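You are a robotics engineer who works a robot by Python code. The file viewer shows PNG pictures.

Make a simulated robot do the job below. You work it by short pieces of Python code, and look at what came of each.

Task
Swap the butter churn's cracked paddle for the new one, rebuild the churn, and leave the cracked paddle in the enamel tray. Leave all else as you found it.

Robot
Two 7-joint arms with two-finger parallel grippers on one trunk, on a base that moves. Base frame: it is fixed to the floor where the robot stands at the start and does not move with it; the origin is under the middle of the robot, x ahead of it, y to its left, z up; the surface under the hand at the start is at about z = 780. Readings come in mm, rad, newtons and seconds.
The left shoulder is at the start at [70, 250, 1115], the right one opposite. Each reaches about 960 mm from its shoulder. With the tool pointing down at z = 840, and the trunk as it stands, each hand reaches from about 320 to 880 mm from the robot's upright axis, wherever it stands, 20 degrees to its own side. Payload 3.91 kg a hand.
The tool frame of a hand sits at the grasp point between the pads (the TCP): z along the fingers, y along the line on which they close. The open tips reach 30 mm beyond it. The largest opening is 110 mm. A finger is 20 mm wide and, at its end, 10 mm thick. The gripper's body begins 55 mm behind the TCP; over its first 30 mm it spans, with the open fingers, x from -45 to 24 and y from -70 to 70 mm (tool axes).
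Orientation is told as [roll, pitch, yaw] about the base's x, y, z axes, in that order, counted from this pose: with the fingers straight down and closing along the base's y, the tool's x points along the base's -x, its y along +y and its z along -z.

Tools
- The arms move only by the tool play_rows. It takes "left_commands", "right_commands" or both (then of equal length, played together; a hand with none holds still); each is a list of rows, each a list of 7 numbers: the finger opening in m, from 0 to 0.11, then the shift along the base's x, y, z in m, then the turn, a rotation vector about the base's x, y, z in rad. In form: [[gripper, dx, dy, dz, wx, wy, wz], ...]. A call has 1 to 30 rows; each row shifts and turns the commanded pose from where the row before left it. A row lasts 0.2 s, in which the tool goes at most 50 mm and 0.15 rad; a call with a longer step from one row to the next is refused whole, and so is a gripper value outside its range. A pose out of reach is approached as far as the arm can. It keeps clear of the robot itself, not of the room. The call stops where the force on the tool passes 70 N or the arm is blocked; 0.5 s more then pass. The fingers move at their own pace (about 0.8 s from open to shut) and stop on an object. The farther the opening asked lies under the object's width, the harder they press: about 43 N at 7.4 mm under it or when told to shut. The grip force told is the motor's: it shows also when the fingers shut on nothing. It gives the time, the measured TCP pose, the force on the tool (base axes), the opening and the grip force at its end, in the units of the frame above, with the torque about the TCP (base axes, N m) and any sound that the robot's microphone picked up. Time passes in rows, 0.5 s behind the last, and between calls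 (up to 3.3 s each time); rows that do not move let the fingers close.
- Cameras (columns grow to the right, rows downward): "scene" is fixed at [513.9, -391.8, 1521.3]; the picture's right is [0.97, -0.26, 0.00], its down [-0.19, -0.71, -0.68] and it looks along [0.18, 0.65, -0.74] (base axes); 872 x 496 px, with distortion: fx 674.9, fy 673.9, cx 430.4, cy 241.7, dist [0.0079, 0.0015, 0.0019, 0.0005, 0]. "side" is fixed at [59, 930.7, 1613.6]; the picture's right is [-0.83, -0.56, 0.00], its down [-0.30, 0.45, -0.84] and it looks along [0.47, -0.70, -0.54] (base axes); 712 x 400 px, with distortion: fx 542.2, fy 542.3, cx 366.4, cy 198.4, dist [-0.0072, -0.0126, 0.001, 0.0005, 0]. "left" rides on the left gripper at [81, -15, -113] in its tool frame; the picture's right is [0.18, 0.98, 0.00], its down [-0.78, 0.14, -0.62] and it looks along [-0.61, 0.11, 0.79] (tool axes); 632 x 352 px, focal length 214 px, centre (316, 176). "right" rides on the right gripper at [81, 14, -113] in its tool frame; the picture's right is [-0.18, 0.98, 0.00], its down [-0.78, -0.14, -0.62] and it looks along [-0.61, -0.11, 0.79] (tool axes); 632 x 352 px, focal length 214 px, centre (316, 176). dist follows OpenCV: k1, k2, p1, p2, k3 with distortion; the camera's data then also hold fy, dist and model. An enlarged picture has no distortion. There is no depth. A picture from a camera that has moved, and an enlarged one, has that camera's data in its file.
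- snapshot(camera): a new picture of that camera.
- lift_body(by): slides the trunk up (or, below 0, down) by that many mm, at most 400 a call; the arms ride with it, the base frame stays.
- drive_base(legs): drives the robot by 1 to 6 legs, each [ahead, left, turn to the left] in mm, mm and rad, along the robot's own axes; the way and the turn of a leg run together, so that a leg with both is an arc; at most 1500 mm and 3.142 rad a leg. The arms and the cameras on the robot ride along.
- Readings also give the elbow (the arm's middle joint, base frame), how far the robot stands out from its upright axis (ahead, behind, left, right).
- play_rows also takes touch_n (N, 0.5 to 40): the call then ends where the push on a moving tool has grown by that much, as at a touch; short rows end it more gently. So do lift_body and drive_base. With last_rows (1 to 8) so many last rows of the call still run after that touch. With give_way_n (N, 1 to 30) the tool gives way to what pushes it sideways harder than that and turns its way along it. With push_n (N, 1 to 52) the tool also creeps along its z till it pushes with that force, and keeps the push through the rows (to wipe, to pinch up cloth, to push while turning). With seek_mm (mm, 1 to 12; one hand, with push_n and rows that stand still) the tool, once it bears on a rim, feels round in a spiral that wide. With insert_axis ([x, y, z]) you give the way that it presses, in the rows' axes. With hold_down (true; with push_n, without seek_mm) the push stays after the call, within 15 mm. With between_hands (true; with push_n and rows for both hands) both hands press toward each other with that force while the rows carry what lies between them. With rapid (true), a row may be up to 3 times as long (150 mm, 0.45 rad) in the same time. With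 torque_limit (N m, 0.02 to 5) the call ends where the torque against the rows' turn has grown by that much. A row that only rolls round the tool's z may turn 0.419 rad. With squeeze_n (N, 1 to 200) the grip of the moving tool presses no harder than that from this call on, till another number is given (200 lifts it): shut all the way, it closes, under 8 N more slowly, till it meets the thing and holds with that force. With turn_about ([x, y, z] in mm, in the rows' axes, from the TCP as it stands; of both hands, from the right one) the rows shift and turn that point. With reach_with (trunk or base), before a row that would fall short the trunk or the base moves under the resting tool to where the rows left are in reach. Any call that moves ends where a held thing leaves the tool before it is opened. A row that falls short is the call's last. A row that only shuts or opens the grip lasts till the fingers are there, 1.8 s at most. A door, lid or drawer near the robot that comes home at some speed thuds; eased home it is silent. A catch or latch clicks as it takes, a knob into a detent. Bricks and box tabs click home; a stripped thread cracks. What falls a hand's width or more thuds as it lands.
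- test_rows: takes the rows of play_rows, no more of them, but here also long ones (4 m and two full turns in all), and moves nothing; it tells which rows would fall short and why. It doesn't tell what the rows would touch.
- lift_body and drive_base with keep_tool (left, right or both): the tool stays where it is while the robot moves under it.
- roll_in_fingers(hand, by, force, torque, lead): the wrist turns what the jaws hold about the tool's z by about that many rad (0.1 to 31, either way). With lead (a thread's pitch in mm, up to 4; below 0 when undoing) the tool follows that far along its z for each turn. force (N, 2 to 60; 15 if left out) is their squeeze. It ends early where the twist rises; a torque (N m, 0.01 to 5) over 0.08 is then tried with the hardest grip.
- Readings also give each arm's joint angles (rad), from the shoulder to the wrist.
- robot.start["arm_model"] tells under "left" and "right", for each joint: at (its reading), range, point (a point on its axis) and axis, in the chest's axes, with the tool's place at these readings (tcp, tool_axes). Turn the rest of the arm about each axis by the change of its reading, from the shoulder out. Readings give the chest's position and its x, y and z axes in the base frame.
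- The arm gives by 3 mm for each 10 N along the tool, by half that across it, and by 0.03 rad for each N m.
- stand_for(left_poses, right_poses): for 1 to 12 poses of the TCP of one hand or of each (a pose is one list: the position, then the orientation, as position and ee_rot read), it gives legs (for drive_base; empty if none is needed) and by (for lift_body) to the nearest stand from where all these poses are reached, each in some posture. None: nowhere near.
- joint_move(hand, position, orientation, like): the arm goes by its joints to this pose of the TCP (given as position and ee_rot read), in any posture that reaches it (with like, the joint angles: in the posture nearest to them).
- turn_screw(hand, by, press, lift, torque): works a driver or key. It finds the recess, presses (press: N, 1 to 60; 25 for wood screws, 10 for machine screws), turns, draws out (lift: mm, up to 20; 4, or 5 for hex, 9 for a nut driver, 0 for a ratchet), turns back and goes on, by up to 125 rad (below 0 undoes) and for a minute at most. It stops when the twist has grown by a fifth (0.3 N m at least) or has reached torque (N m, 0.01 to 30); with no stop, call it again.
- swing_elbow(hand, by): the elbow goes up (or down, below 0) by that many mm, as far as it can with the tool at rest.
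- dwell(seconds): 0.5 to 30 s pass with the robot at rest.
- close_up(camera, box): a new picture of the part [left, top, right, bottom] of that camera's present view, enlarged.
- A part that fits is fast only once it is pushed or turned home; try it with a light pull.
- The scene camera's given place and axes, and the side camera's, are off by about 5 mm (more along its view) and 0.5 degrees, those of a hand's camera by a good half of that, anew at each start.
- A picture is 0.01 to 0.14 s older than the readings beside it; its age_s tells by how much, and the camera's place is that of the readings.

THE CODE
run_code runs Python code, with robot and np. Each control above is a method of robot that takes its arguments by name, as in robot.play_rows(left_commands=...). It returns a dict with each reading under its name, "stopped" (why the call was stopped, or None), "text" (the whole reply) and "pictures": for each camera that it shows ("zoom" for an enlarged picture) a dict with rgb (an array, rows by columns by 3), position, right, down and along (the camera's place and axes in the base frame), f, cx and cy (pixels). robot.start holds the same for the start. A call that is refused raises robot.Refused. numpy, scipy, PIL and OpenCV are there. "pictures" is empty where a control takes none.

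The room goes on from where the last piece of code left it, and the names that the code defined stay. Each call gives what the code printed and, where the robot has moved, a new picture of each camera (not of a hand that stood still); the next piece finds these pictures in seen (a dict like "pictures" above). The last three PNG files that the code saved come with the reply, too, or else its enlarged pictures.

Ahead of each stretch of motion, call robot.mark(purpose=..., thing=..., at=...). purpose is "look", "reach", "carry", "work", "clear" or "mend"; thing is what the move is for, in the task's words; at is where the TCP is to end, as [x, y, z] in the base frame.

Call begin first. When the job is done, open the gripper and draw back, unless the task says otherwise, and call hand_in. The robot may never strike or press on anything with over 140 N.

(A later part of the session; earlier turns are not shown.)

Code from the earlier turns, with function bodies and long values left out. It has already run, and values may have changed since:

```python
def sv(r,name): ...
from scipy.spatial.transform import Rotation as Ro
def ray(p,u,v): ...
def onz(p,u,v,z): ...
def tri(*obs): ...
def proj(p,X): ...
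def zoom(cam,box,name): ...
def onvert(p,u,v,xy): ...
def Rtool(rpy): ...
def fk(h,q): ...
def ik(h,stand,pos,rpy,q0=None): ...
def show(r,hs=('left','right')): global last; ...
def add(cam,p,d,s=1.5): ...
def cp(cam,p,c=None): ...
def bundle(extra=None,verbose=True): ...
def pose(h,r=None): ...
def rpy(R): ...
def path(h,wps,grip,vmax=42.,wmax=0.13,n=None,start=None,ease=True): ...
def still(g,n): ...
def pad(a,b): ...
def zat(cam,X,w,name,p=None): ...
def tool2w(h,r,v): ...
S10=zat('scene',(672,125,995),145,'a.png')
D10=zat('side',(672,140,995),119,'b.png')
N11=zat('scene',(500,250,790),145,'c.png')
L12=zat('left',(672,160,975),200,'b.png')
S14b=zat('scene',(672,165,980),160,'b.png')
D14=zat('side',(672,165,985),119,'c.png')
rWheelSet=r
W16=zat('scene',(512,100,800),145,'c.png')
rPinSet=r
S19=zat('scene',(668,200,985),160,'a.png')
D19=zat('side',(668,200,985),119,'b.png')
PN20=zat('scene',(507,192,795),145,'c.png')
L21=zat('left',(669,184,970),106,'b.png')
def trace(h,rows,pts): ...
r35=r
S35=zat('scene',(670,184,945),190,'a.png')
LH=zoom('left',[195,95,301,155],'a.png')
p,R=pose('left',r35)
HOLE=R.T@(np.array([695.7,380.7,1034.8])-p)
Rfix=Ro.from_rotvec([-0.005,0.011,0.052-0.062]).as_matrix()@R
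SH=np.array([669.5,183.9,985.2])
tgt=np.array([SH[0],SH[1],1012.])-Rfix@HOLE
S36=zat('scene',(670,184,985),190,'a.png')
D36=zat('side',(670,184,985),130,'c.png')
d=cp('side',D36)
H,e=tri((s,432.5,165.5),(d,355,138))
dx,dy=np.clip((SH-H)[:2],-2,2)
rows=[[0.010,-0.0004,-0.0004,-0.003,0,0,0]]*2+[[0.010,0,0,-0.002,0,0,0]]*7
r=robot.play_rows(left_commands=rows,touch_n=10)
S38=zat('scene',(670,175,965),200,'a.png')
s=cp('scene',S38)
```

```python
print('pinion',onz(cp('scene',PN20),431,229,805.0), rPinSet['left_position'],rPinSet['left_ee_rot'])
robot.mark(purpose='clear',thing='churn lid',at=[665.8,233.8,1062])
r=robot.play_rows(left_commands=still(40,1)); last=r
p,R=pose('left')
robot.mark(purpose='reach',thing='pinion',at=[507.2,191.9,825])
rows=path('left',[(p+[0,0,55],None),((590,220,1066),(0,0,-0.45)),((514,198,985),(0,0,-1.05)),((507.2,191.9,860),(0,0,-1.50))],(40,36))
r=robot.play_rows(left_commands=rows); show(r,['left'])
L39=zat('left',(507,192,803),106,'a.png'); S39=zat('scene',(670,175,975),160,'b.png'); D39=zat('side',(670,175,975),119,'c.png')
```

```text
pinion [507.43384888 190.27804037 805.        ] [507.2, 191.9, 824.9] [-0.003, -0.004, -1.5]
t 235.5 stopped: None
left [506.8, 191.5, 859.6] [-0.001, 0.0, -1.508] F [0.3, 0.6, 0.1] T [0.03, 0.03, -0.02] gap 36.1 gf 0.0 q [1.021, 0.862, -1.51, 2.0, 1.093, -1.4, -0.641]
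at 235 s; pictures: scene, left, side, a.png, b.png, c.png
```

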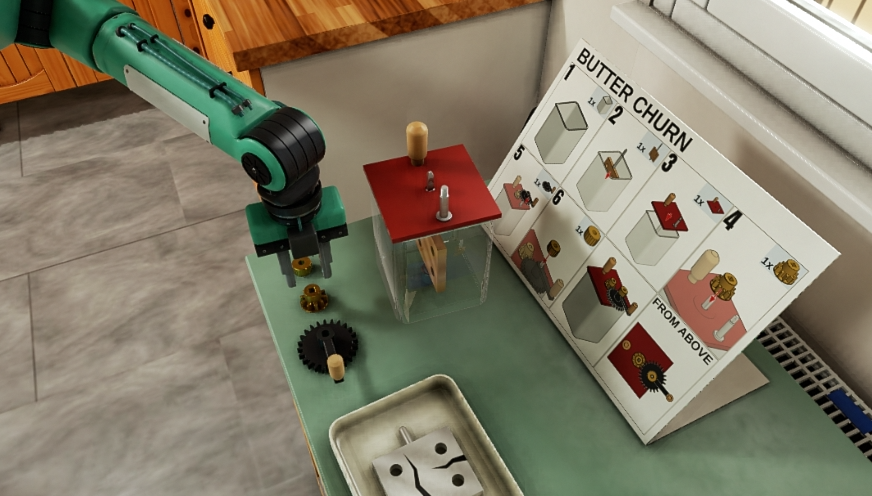

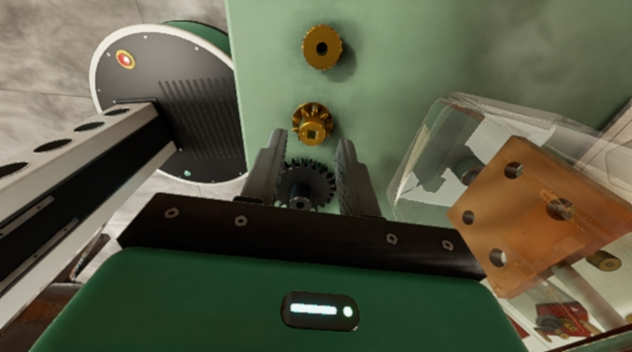

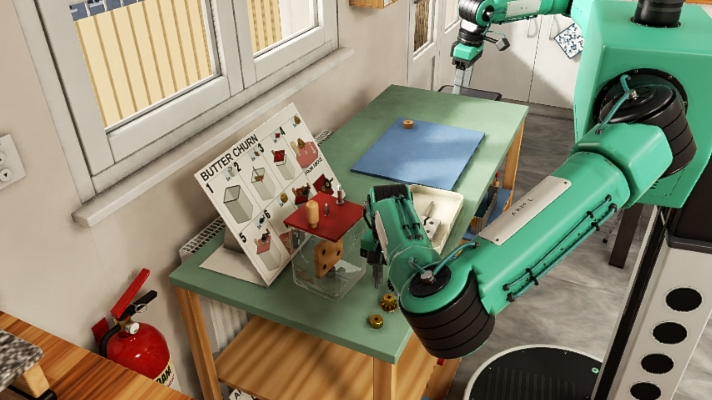

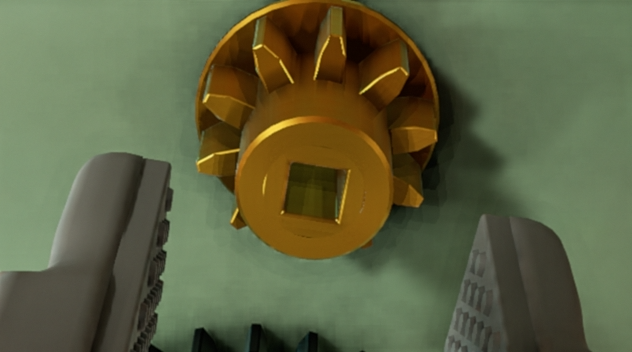

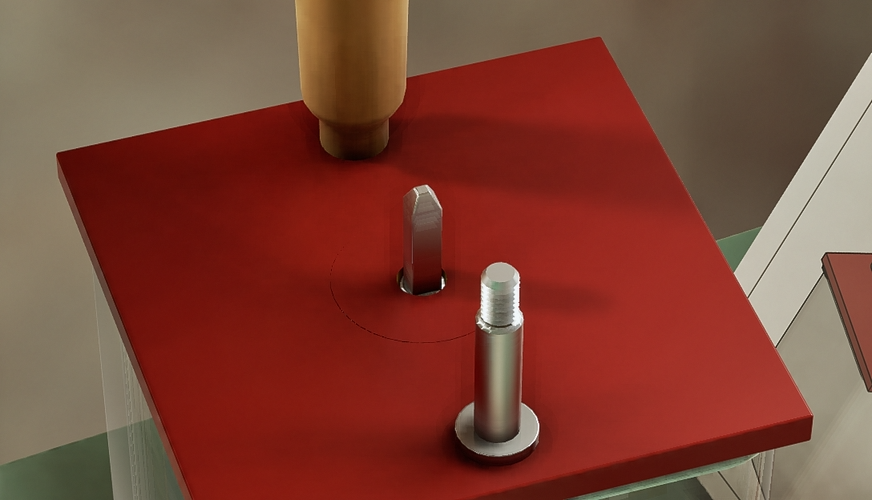

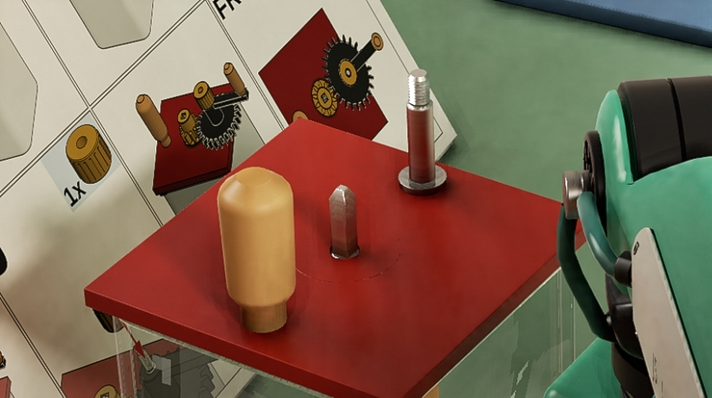

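```python
s=cp('scene',S39); d=cp('side',D39); s0=cp('scene',S19); d0=cp('side',D19)
print('shaft',tri((s,422,188),(d,341,187)),tri((s0,461,296),(d0,381,177)))
print('post',tri((s,500,272),(d,418,73)),tri((s0,540,380),(d0,457,63)))
print('c1',tri((s,600,37),(d,84,290)),tri((s0,633,144),(d0,125,282)))
l=cp('left',L39)
print('pinion',tri((cp('scene',PN20),431,229),(l,314,193)))
sq=np.array([onz(l,*uv,805) for uv in [(289,161),(349,170),(338,223),(281,213)]]); print(sq.round(1))
ex=sq[1]+sq[2]-sq[0]-sq[3]; ey=sq[0]+sq[1]-sq[2]-sq[3]; print(np.arctan2(ex[1],ex[0]),np.arctan2(-ey[0],ey[1]))
sb=cp('scene',S35); a=onz(sb,383,260,895); b=onz(sb,438,375,895); print(a,b,np.arctan2(b[0]-a[0],a[1]-b[1]))
rows=path('left',[((507.2,191.9,825),(0,0,-1.503))],(36,30),vmax=14)+still(12,1)
r=robot.play_rows(left_commands=rows); show(r,['left']); rPin2=r
L40=zat('left',tool2w('left',r,(0,0,24)),106,'a.png')
```

```text
shaft (array([669.3, 184.1, 985.3]), [0.0, 0.0]) (array([669.6, 183.9, 985.4]), [0.1, 0.1])
post (array([ 671.8,  133. , 1006.1]), [0.0, 0.0]) (array([ 672.5,  132.9, 1006. ]), [0.0, 0.0])
c1 (array([732.1, 254.5, 957.7]), [0.2, 0.2]) (array([731.3, 255. , 957.7]), [0.2, 0.2])
pinion (array([507.3, 190.3, 804.9]), [0.1, 0.1])
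[[502.7 194.3 805. ]
 [511.1 195.  805. ]
 [511.5 186.6 805. ]
 [503.3 186.2 805. ]]
0.06449060222164356 0.06683971737576085
[667.78128219 234.10795274 895.        ] [671.05683551 185.54307383 895.        ] 0.06734496155167286
t 237.3 stopped: None
left [506.6, 194.2, 824.1] [0.001, -0.004, -1.501] F [-0.1, -0.1, 0.6] T [0.01, 0.05, 0.0] gap 21.5 gf 40.0 q [0.97, 0.843, -1.527, 1.943, 1.042, -1.34, -0.649]
at 237 s; pictures: scene, left, side, a.png
```

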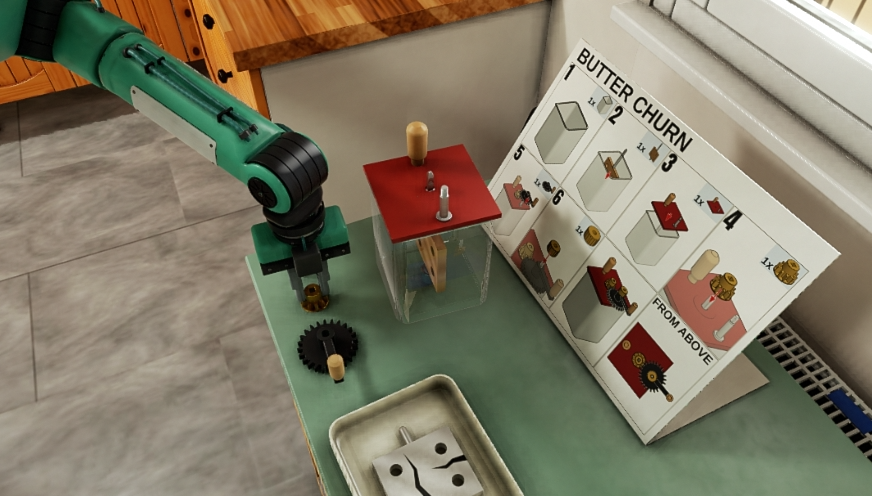

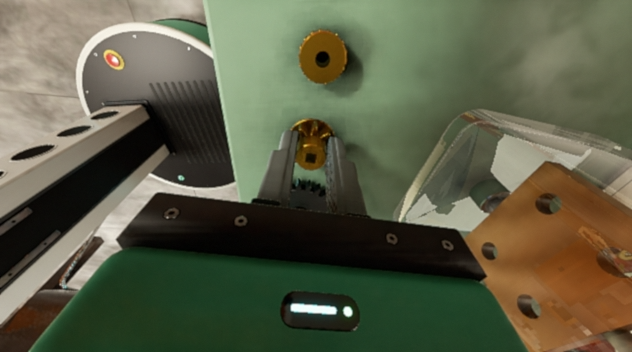

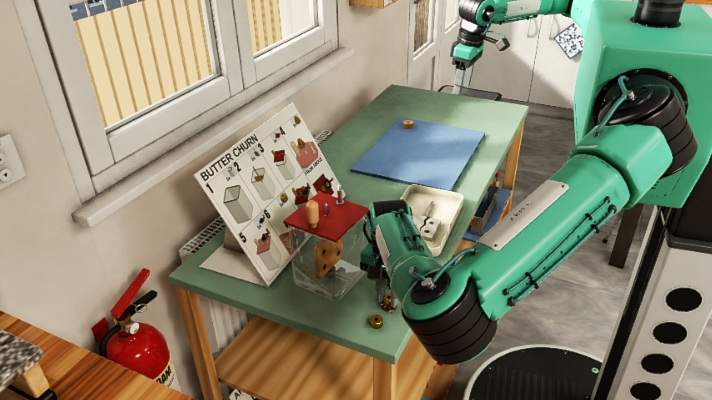

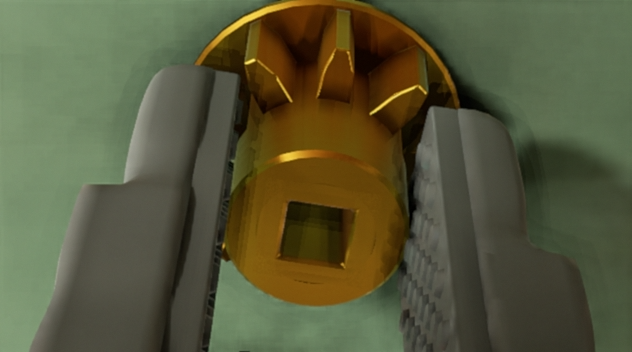

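```python
p,R=pose('left'); X=onz(cp('left',L40),317,235,804.9); PIN=R.T@(X-p); print(X,PIN)
PIN[1]=0.0; PIN[0]=-3.8
SH=np.array([669.3,184.1,985.3]); Rp=Ro.from_rotvec([0,0,-0.004]).as_matrix()@R
tgt=np.array([SH[0],SH[1],1016.])-Rp@PIN; print(tgt)
robot.mark(purpose='carry',thing='pinion',at=[tgt[0],tgt[1],1003])
rows=path('left',[(p+[0,0,40],None),((512,193,965),None),((585,190,1045),None),((650,188.5,1052),Rp),(tgt,Rp)],12,vmax=38)
r=robot.play_rows(left_commands=rows); show(r,['left']); r41=r
S41=zat('scene',(669,184,995),145,'a.png'); L41=zat('left',tool2w('left',r,(0,0,30)),106,'b.png'); D41=zat('side',(669,184,995),119,'c.png')
```

```text
[508.08591847 188.99755394 804.9       ] [-5.2165646   1.10026214 19.22212984]
[ 669.02592047  187.96720531 1035.2067665 ]
t 240.0 stopped: None
left [670.0, 187.6, 1034.1] [0.001, -0.004, -1.501] F [0.6, 0.0, -0.7] T [-0.03, -0.01, 0.02] gap 21.5 gf 39.9 q [1.346, 0.606, -1.356, 1.639, 1.388, -1.662, -0.796]
at 240 s; pictures: scene, left, side, a.png, b.png, c.png
```

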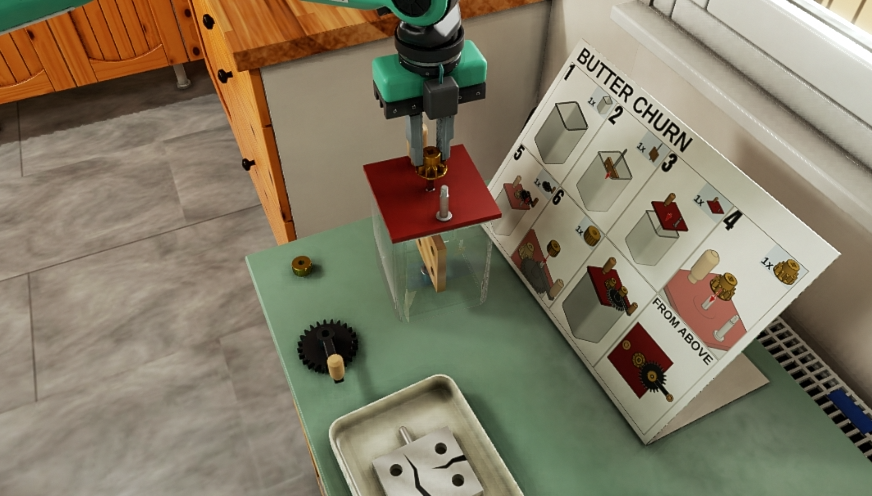

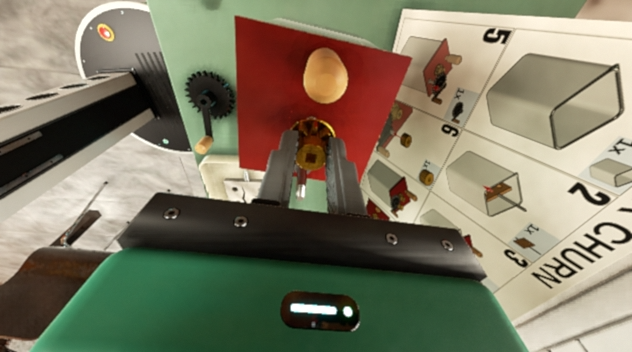

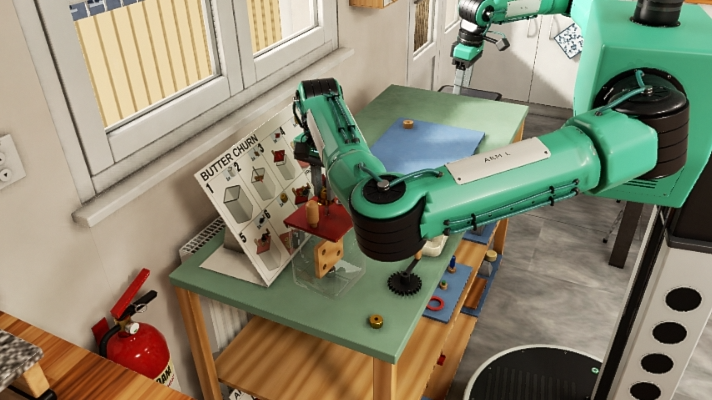

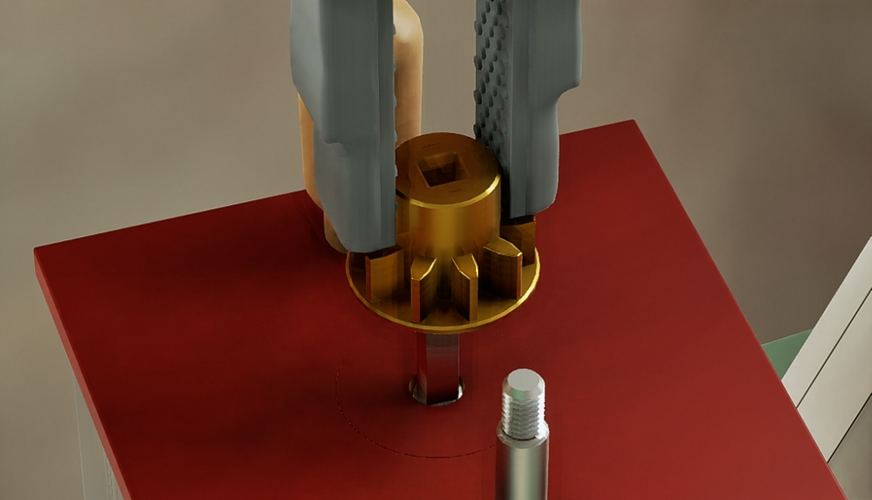

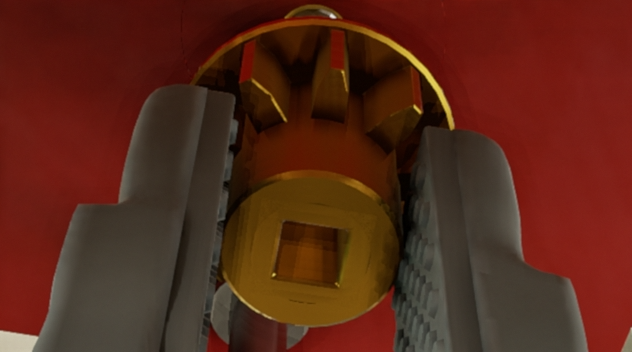

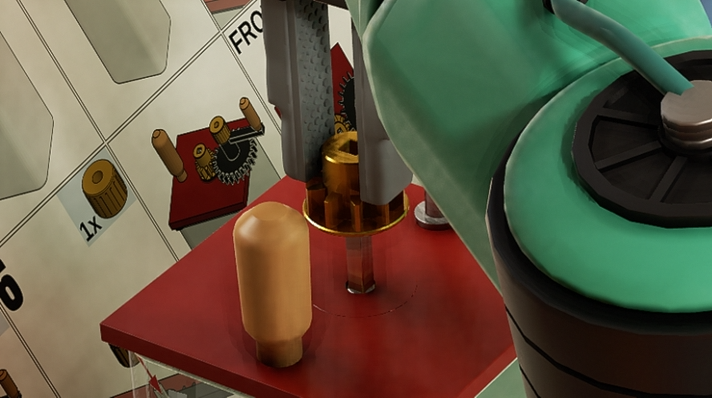

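```python
s=cp('scene',S41); d=cp('side',D41); l=cp('left',L41)
T,e=tri((s,441,170),(l,310,255)); print('top',T,e)
print('flange',tri((s,443,262),(d,356,205)))
print('shaft in side',proj(d,SH),proj(d,[SH[0],SH[1],991]),'scene',proj(s,[SH[0],SH[1],991]),proj(s,[SH[0],SH[1],T[2]]))
```

```text
top [ 670.1  183.3 1015.6] [0.4, 0.4]
flange (array([670.1, 183.4, 991.9]), [0.3, 0.3])
shaft in side [356.85991117 221.58541196] [356.07799749 208.19665928] scene [437.4135751  264.89839541] [437.70210109 167.82258219]
at 240 s; pictures: none, as the robot has not moved
```

```python
rows=[[0.012,-0.0005,0.0004,-0.002,0,0,0]]*2+[[0.012,0,0,-0.003,0,0,0]]*7+[[0.012,0,0,-0.002,0,0,0]]*5
r=robot.play_rows(left_commands=rows,touch_n=6); show(r,['left']); r42=r
S42=zat('scene',(669,184,980),145,'a.png'); L42=zat('left',tool2w('left',r,(0,0,30)),106,'b.png')
```

```text
t 243.1 stopped: None
left [669.0, 185.7, 1002.9] [0.003, -0.004, -1.501] F [0.9, 0.2, 3.5] T [0.01, -0.03, -0.01] gap 21.5 gf 40.2 q [1.3, 0.604, -1.374, 1.627, 1.347, -1.618, -0.805]
at 243 s; pictures: scene, left, side, a.png, b.png
```

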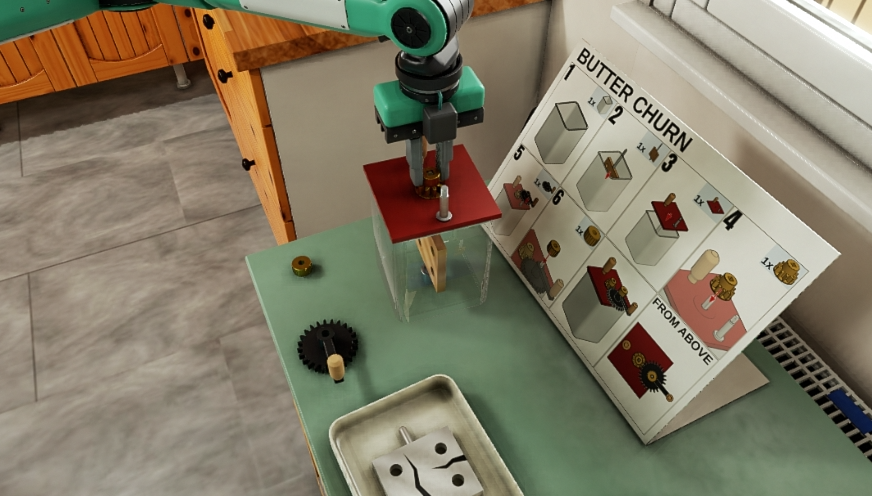

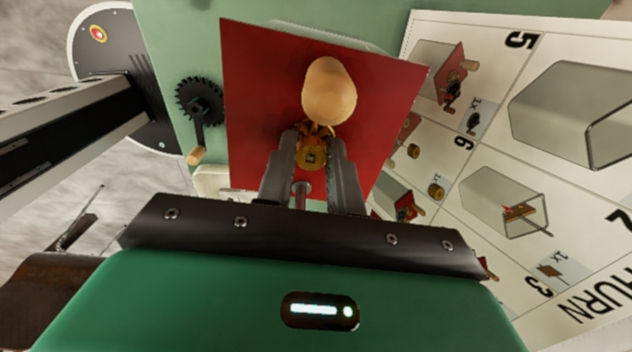

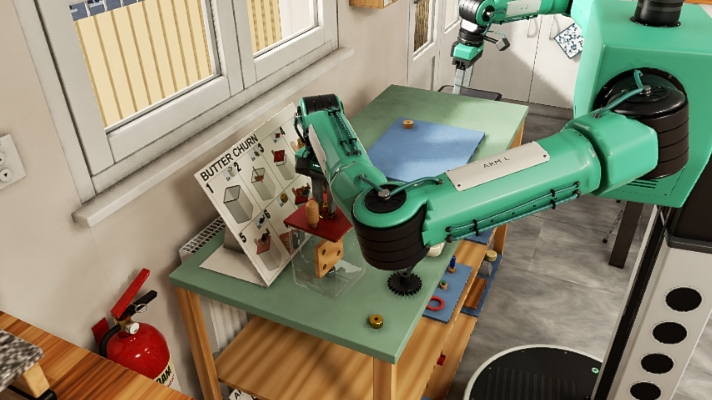

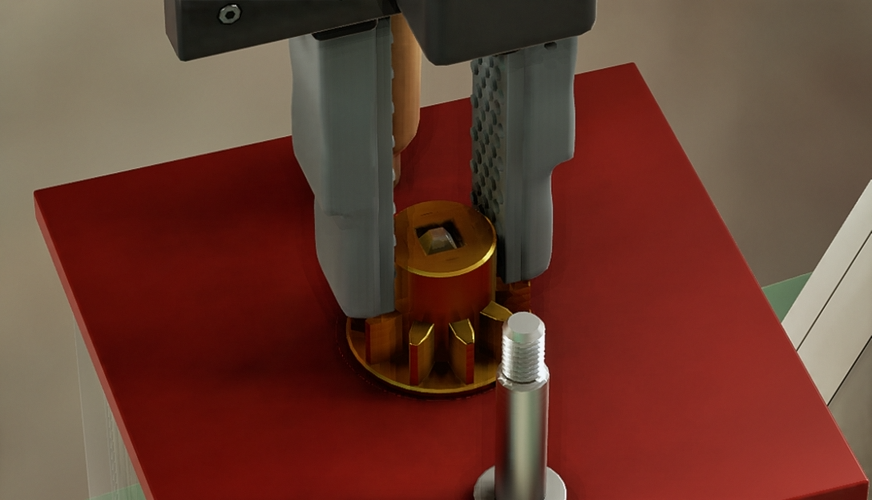

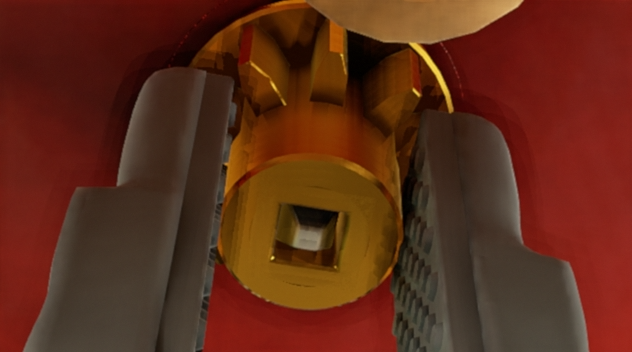

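```python
print('wheel',onz(cp('scene',W16),426,173,811.0), rWheelSet['left_position'],rWheelSet['left_ee_rot'])
robot.mark(purpose='clear',thing='pinion',at=[669,186,1045])
r=robot.play_rows(left_commands=still(36,1)); last=r
p,R=pose('left')
robot.mark(purpose='reach',thing='crank wheel',at=[512.4,109,823])
rows=path('left',[(p+[0,0,38],None),((595,165,1052),None),((522,118,990),None),((512.4,109,862),(0,0,-1.505))],(36,38))
r=robot.play_rows(left_commands=rows); show(r,['left'])
L43=zat('left',(512,109,805),130,'a.png'); S43=zat('scene',(670,170,975),145,'b.png'); D43=zat('side',(670,170,975),119,'c.png')
```

```text
wheel [513.66942649 112.1493515  811.        ] [512.4, 108.5, 822.8] [-0.002, -0.002, -1.507]
t 246.9 stopped: None
left [511.2, 110.0, 860.1] [0.002, 0.002, -1.505] F [0.1, 0.3, -0.5] T [0.0, 0.03, 0.02] gap 37.2 gf 0.1 q [1.025, 0.684, -1.543, 2.011, 1.045, -1.468, -0.457]
at 247 s; pictures: scene, left, side, a.png, b.png, c.png
```

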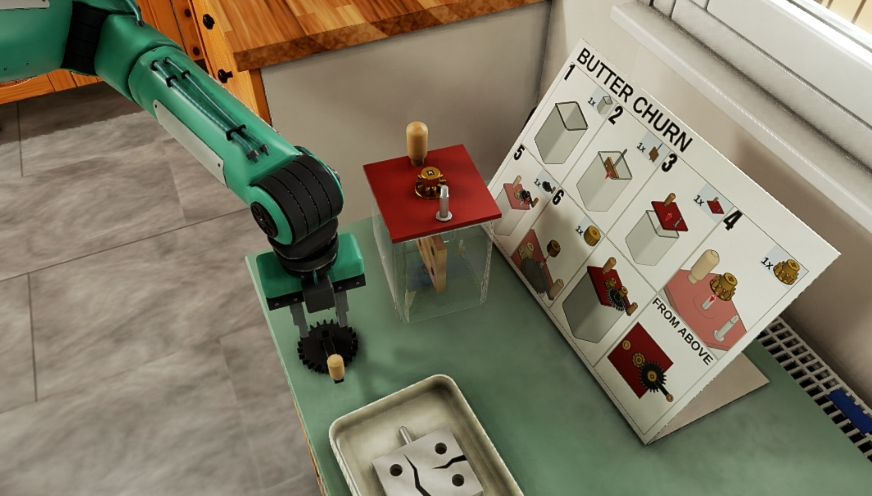

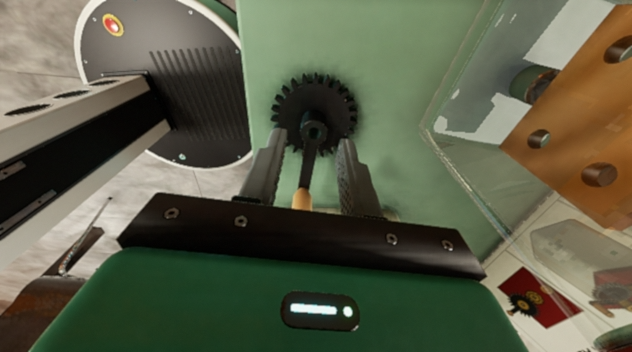

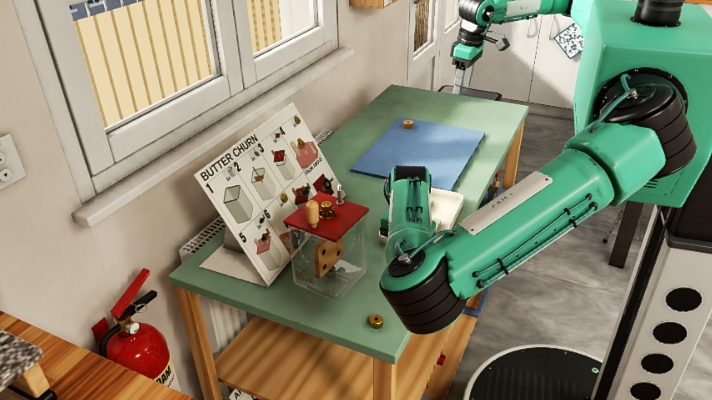

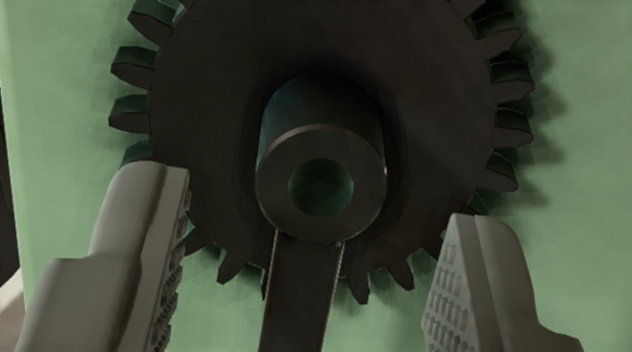

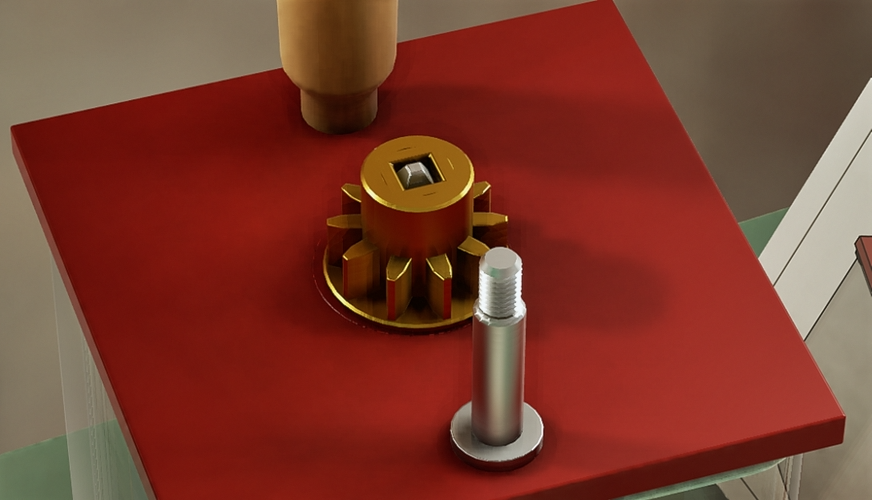

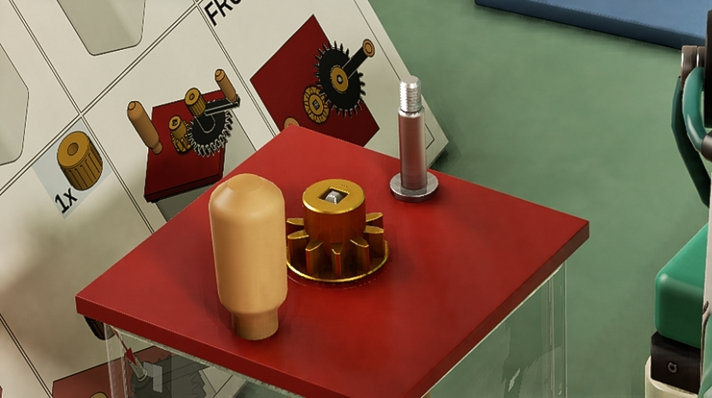

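```python
def phase(P_,c,tips,z):
    return [round(float(np.degrees(np.arctan2(*( (onz(P_,*uv,z)-c)[[0,1]]*[1,-1])))),1) for uv in tips]
s=cp('scene',S43); d=cp('side',D43); s0=cp('scene',S14b); d0=cp('side',D14)
pn,_=tri((s,417,171),(d,334,194)); pn0,_=tri((s0,399,180),(d0,330,229))
po,_=tri((s,500,258),(d,409,79)); po0,_=tri((s0,480,262),(d0,404,112))
print(pn,pn0,po,po0)
print('now',phase(s,pn,[(327,222),(346,259),(393,280),(447,280),(508,218)],971.6),'line',np.degrees(np.arctan2(po[0]-pn[0],pn[1]-po[1])))
print('old',phase(s0,pn0,[(317,225),(334,259),(376,277),(426,277),(482,224)],971.6),'line',np.degrees(np.arctan2(po0[0]-pn0[0],pn0[1]-po0[1])))
w=cp('scene',W16); l=cp('left',L43)
hb,e=tri((w,426,173),(l,321,187)); print('hub',hb,e)
ckw=onz(w,484,327,hb[2]+36.5); print('crank',ckw,np.arctan2(ckw[0]-hb[0],hb[1]-ckw[1]))
s1=cp('scene',S10); d1=cp('side',D10); h0,_=tri((s1,431,232),(d1,365,196)); c0,_=tri((s1,565,337),(d1,456,33)); print(h0,c0,np.arctan2(c0[0]-h0[0],h0[1]-c0[1]))
rows=path('left',[((hb[0],hb[1]-0.8,823.5),(0,0,-1.505))],(38,32),vmax=14)+still(12,1)
r=robot.play_rows(left_commands=rows); show(r,['left']); rWh2=r
L44=zat('left',tool2w('left',r,(0,0,24)),130,'a.png')
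```

```text
[669.5 183.  984.5] [669.2 184.2 984.2] [ 672.   133.  1006.1] [ 672.7  133.1 1005.7]
now [-103.1, -65.9, -30.0, 3.9, 76.7] line 2.8624052261117474
old [-103.3, -66.0, -31.1, 4.0, 74.3] line 3.9182488640673774
hub [513.1 110.9 812.6] [0.6, 0.6]
crank [518.60623353  46.80487928 849.1       ] 0.0856968159739252
[673.5 132.3 992.6] [ 677.7   66.2 1028.7] 0.06345478626877413
t 248.7 stopped: None
left [514.1, 110.2, 823.1] [-0.005, 0.004, -1.506] F [0.5, 0.1, -0.2] T [-0.02, -0.03, -0.01] gap 21.4 gf 42.7 q [0.979, 0.667, -1.567, 1.943, 0.998, -1.415, -0.483]
at 249 s; pictures: scene, left, side, a.png
```

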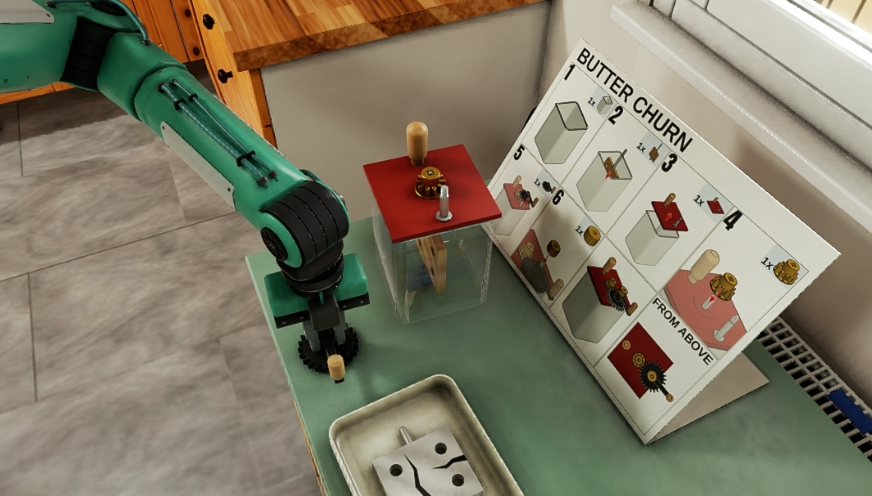

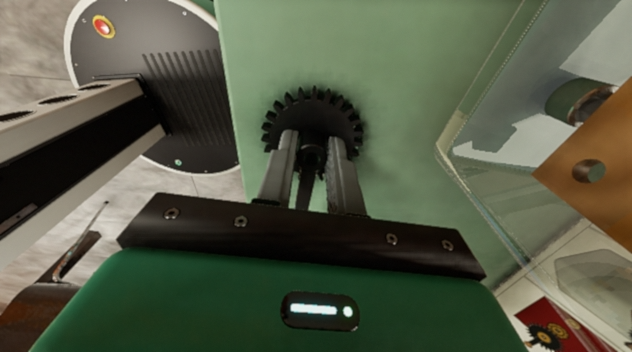

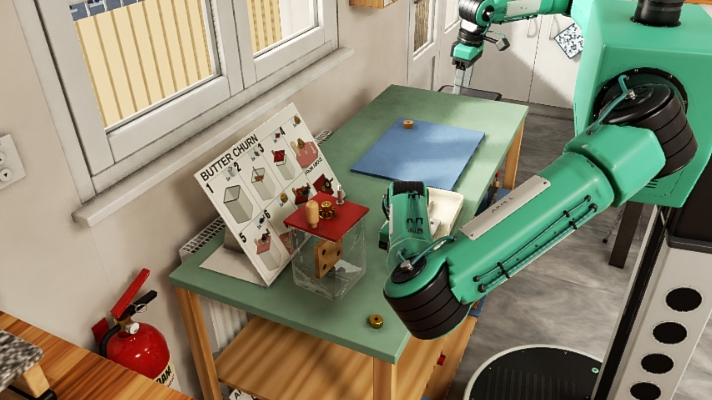

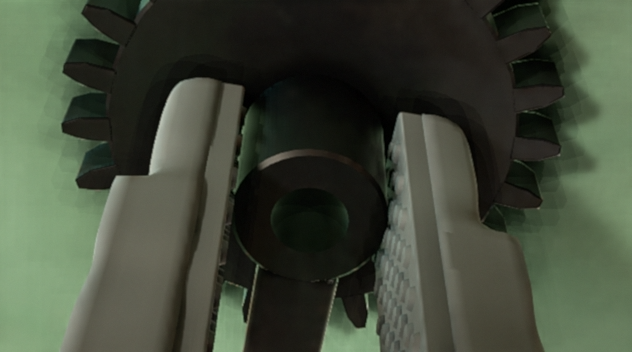

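```python
p,R=pose('left'); WH=np.array([0.7,0,10.8]); POST=np.array([672.0,133.0,1006.1])
Rw=Rtool((0,0,-1.512))
tgt=np.array([POST[0],POST[1],1044.5])-Rw@WH; print(tgt)
robot.mark(purpose='carry',thing='crank wheel',at=[tgt[0],tgt[1],1003.5])
rows=path('left',[(p+[0,0,45],None),((516,111,975),None),((570,120,1058),None),((650,130,1070),Rw),(tgt,Rw)],12,vmax=38)
r=robot.play_rows(left_commands=rows); show(r,['left']); r45=r
S45=zat('scene',(672,125,1015),145,'a.png'); L45=zat('left',tool2w('left',r,(10,0,35)),150,'b.png'); D45=zat('side',(672,140,1000),119,'c.png')
```

```text
[ 672.04113372  132.3012096  1055.3       ]
t 252.2 stopped: None
left [672.5, 134.8, 1055.1] [0.003, 0.002, -1.508] F [-0.4, -0.4, -2.9] T [0.03, -0.02, 0.01] gap 21.4 gf 41.4 q [1.356, 0.51, -1.33, 1.655, 1.388, -1.716, -0.7]
at 252 s; pictures: scene, left, side, a.png, b.png, c.png
```

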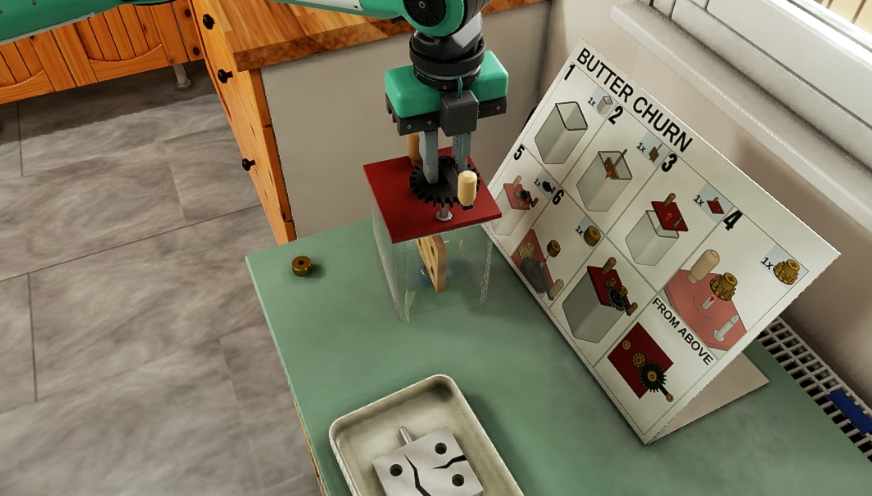

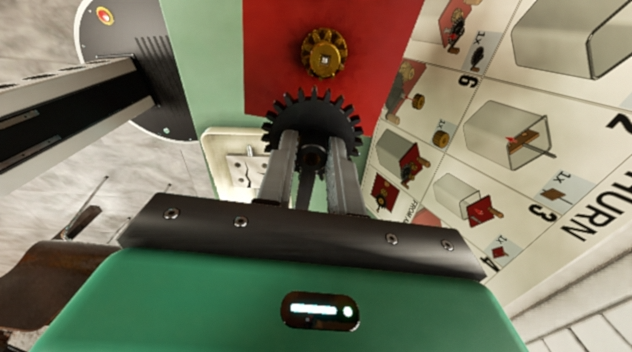

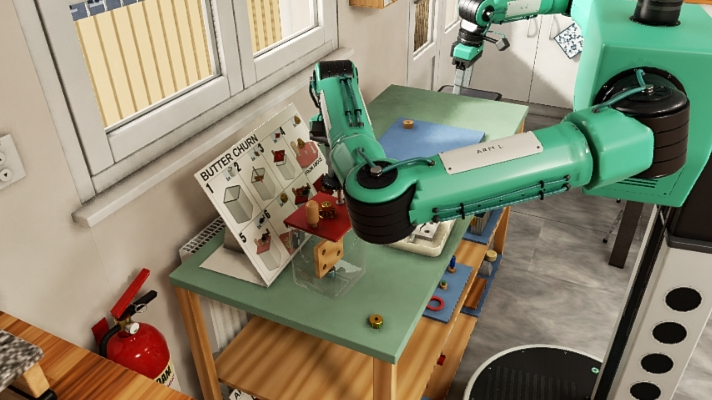

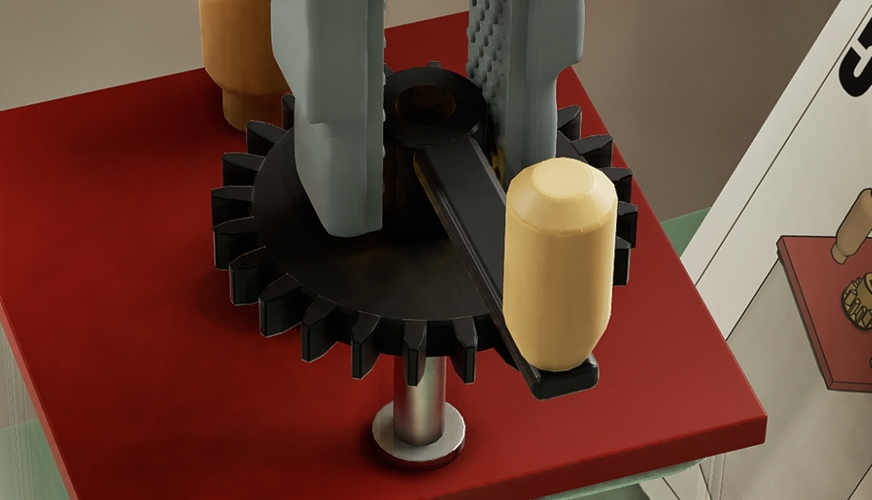

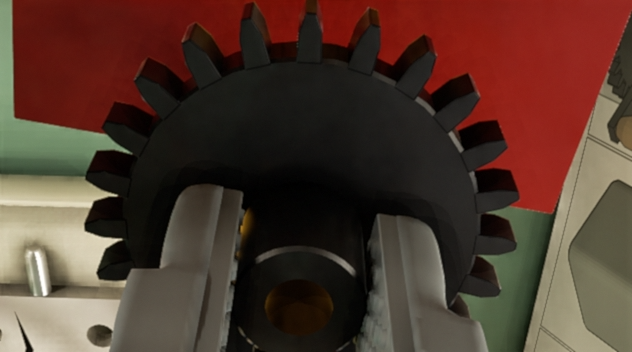

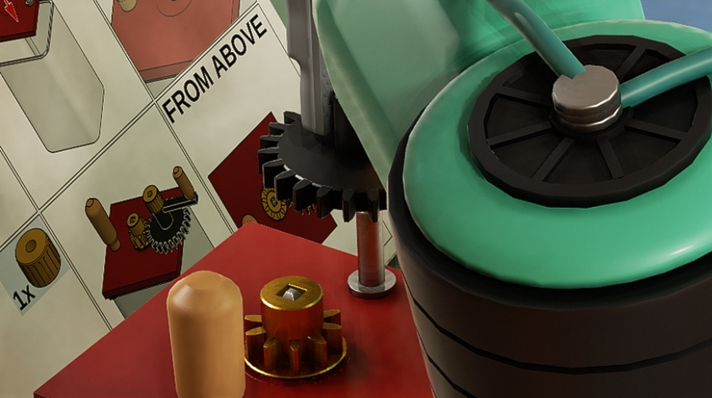

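```python
s=cp('scene',S45); l=cp('left',L45)
H,e=tri((s,425,104),(l,299,308)); print('bore',H,e)
zt=H[2]-23
T=np.array([onz(l,*uv,zt) for uv in [(87,178),(104,124),(136,78),(186,41),(246,19),(310,12),(374,23),(432,51),(478,93),(507,143),(517,196)]])
ang=np.degrees(np.arctan2(-(T[:,0]-H[0]),T[:,1]-H[1])); print(ang.round(1),np.hypot(*(T[:,:2]-H[:2]).T).round(1))
l0=cp('left',L12); H0=np.array([673.2,132.9,992.6])
T0=np.array([onz(l0,*uv,969.6) for uv in [(159,160),(195,129),(241,112),(291,111),(339,117),(383,136),(420,166),(442,204)]])
print(np.degrees(np.arctan2(-(T0[:,0]-H0[0]),T0[:,1]-H0[1])).round(1))
ck=onz(s,561,180,H[2]+36.1); print(ck,np.arctan2(ck[0]-H[0],H[1]-ck[1]))
Ts=np.array([onz(s,*uv,zt) for uv in [(212,193),(214,232),(230,269),(262,303),(305,329),(355,344),(412,349),(470,347),(637,209)]])
def circ(P):
    A=np.c_[2*P[:,:2],np.ones(len(P))]; c=np.linalg.lstsq(A,(P[:,:2]**2).sum(1),rcond=None)[0]; return c[:2].round(1),np.sqrt(c[2]+c[0]**2+c[1]**2).round(1)
print(circ(Ts),circ(T),np.degrees(np.arctan2(Ts[:,0]-H[0],H[1]-Ts[:,1])).round(1))
```

```text
bore [ 671.9  132.8 1043.6] [0.3, 0.3]
[ 86.3  70.4  55.7  40.4  25.4  10.8  -3.9 -18.9 -34.2 -49.2 -64.2] [38.4 38.7 38.9 38.9 38.9 39.2 39.4 39.5 39.6 39.5 39.1]
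[ 59.1  43.7  28.6  13.4  -1.6 -16.7 -32.6 -48.1]
[ 675.55949221   69.46459302 1079.7       ] 0.05771539408139312
(array([671.4, 132.2]), np.float64(38.7)) (array([672.2, 133.5]), np.float64(38.7)) [-107.6  -92.2  -77.3  -62.1  -47.6  -33.8  -19.1   -4.1   71.2]
at 252 s; pictures: none, as the robot has not moved
```

```python
rows=[[0.012,0,0.0003,-0.003,0,0,-0.005]]*2+[[0.012,0,0,-0.004,0,0,0]]*7+[[0.012,0,0,-0.0025,0,0,0]]*8
r=robot.play_rows(left_commands=rows,touch_n=7); show(r,['left']); r46=r
S46=zat('scene',(672,140,975),145,'a.png'); L46=zat('left',(671,160,970),130,'b.png'); D46=zat('side',(672,160,975),119,'c.png')
```

```text
t 256.4 stopped: stopped in row 17 (left hand): the force on the tool changed by as much as was asked; the commanded pose now lies on the row's line, as far along as the tool got
left [672.0, 133.8, 1004.6] [0.008, -0.001, -1.52] F [-0.4, -2.1, -3.5] T [-0.01, -0.01, -0.01] gap 21.4 gf 42.5 q [1.3, 0.515, -1.375, 1.642, 1.335, -1.637, -0.728]
at 256 s; pictures: scene, left, side, a.png, b.png, c.png
```

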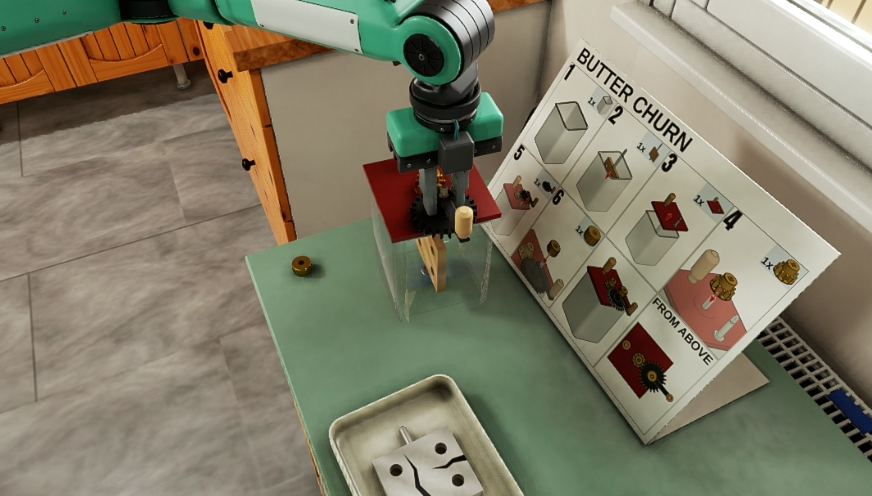

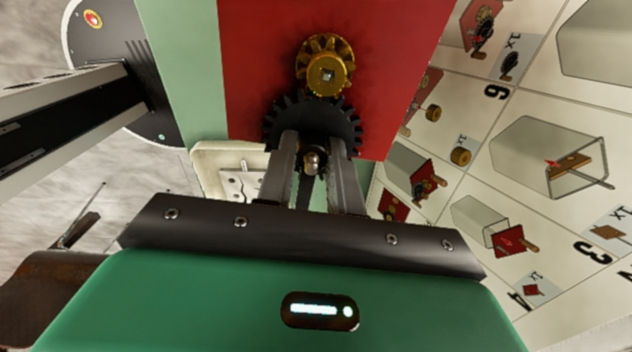

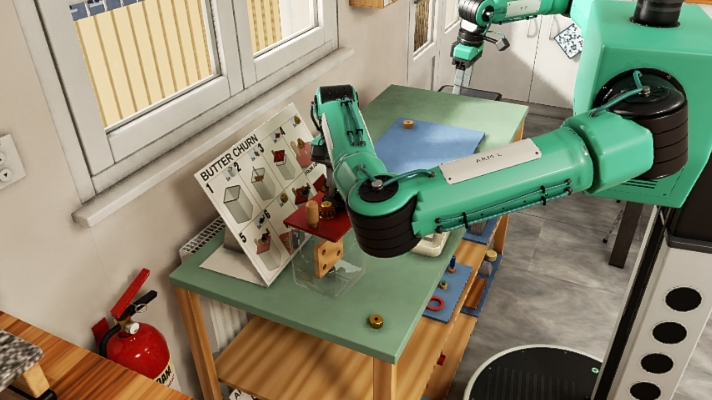

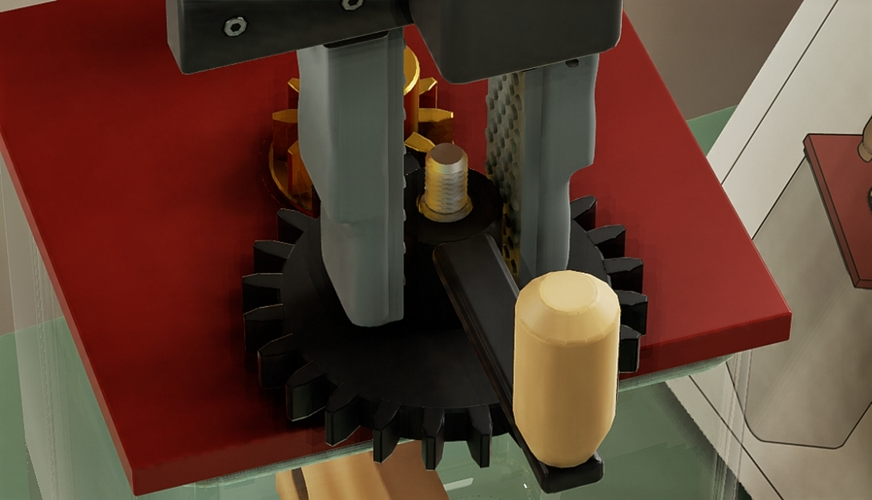

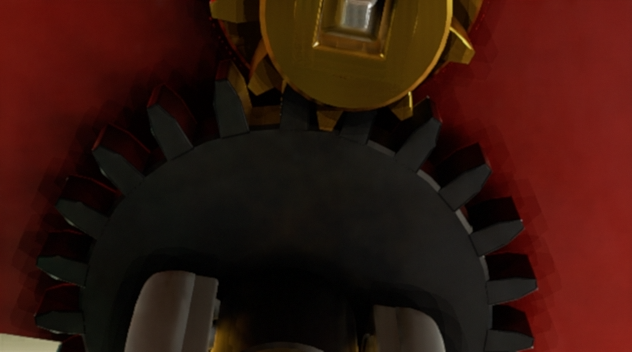

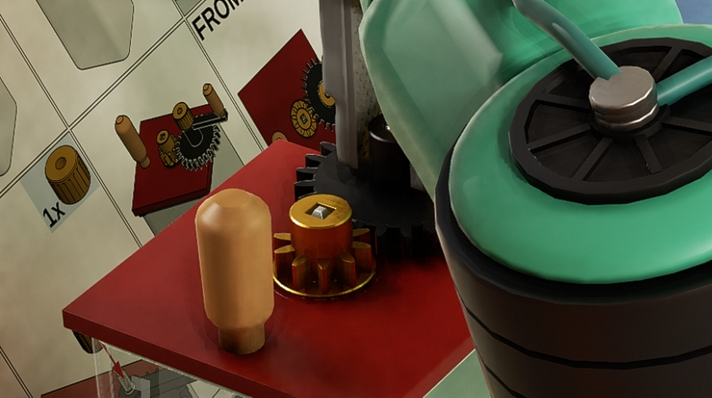

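```python
N0=onz(cp('scene',N11),429,233,796.0); print(N0)
robot.mark(purpose='clear',thing='crank wheel',at=[672,134,1050])
r=robot.play_rows(left_commands=still(38,1)); last=r
p,R=pose('left')
robot.mark(purpose='reach',thing='churn nut',at=[N0[0],N0[1],812.5])
rows=path('left',[(p+[0,0,45],None),((590,170,1056),None),((510,235,990),None),((N0[0],N0[1],846),(0,0,-1.51))],(38,44))
r=robot.play_rows(left_commands=rows); show(r,['left'])
L47=zat('left',N0,106,'a.png'); S47=zat('scene',(672,140,985),145,'b.png'); D47=zat('side',(672,150,985),119,'c.png')
```

```text
[499.98583234 250.41044893 796.        ]
t 260.6 stopped: None
left [500.6, 252.1, 846.1] [-0.005, -0.001, -1.512] F [0.1, -0.1, -0.2] T [-0.04, -0.03, 0.03] gap 43.5 gf 0.0 q [0.972, 0.965, -1.463, 1.946, 1.112, -1.342, -0.798]
at 261 s; pictures: scene, left, side, a.png, b.png, c.png
```

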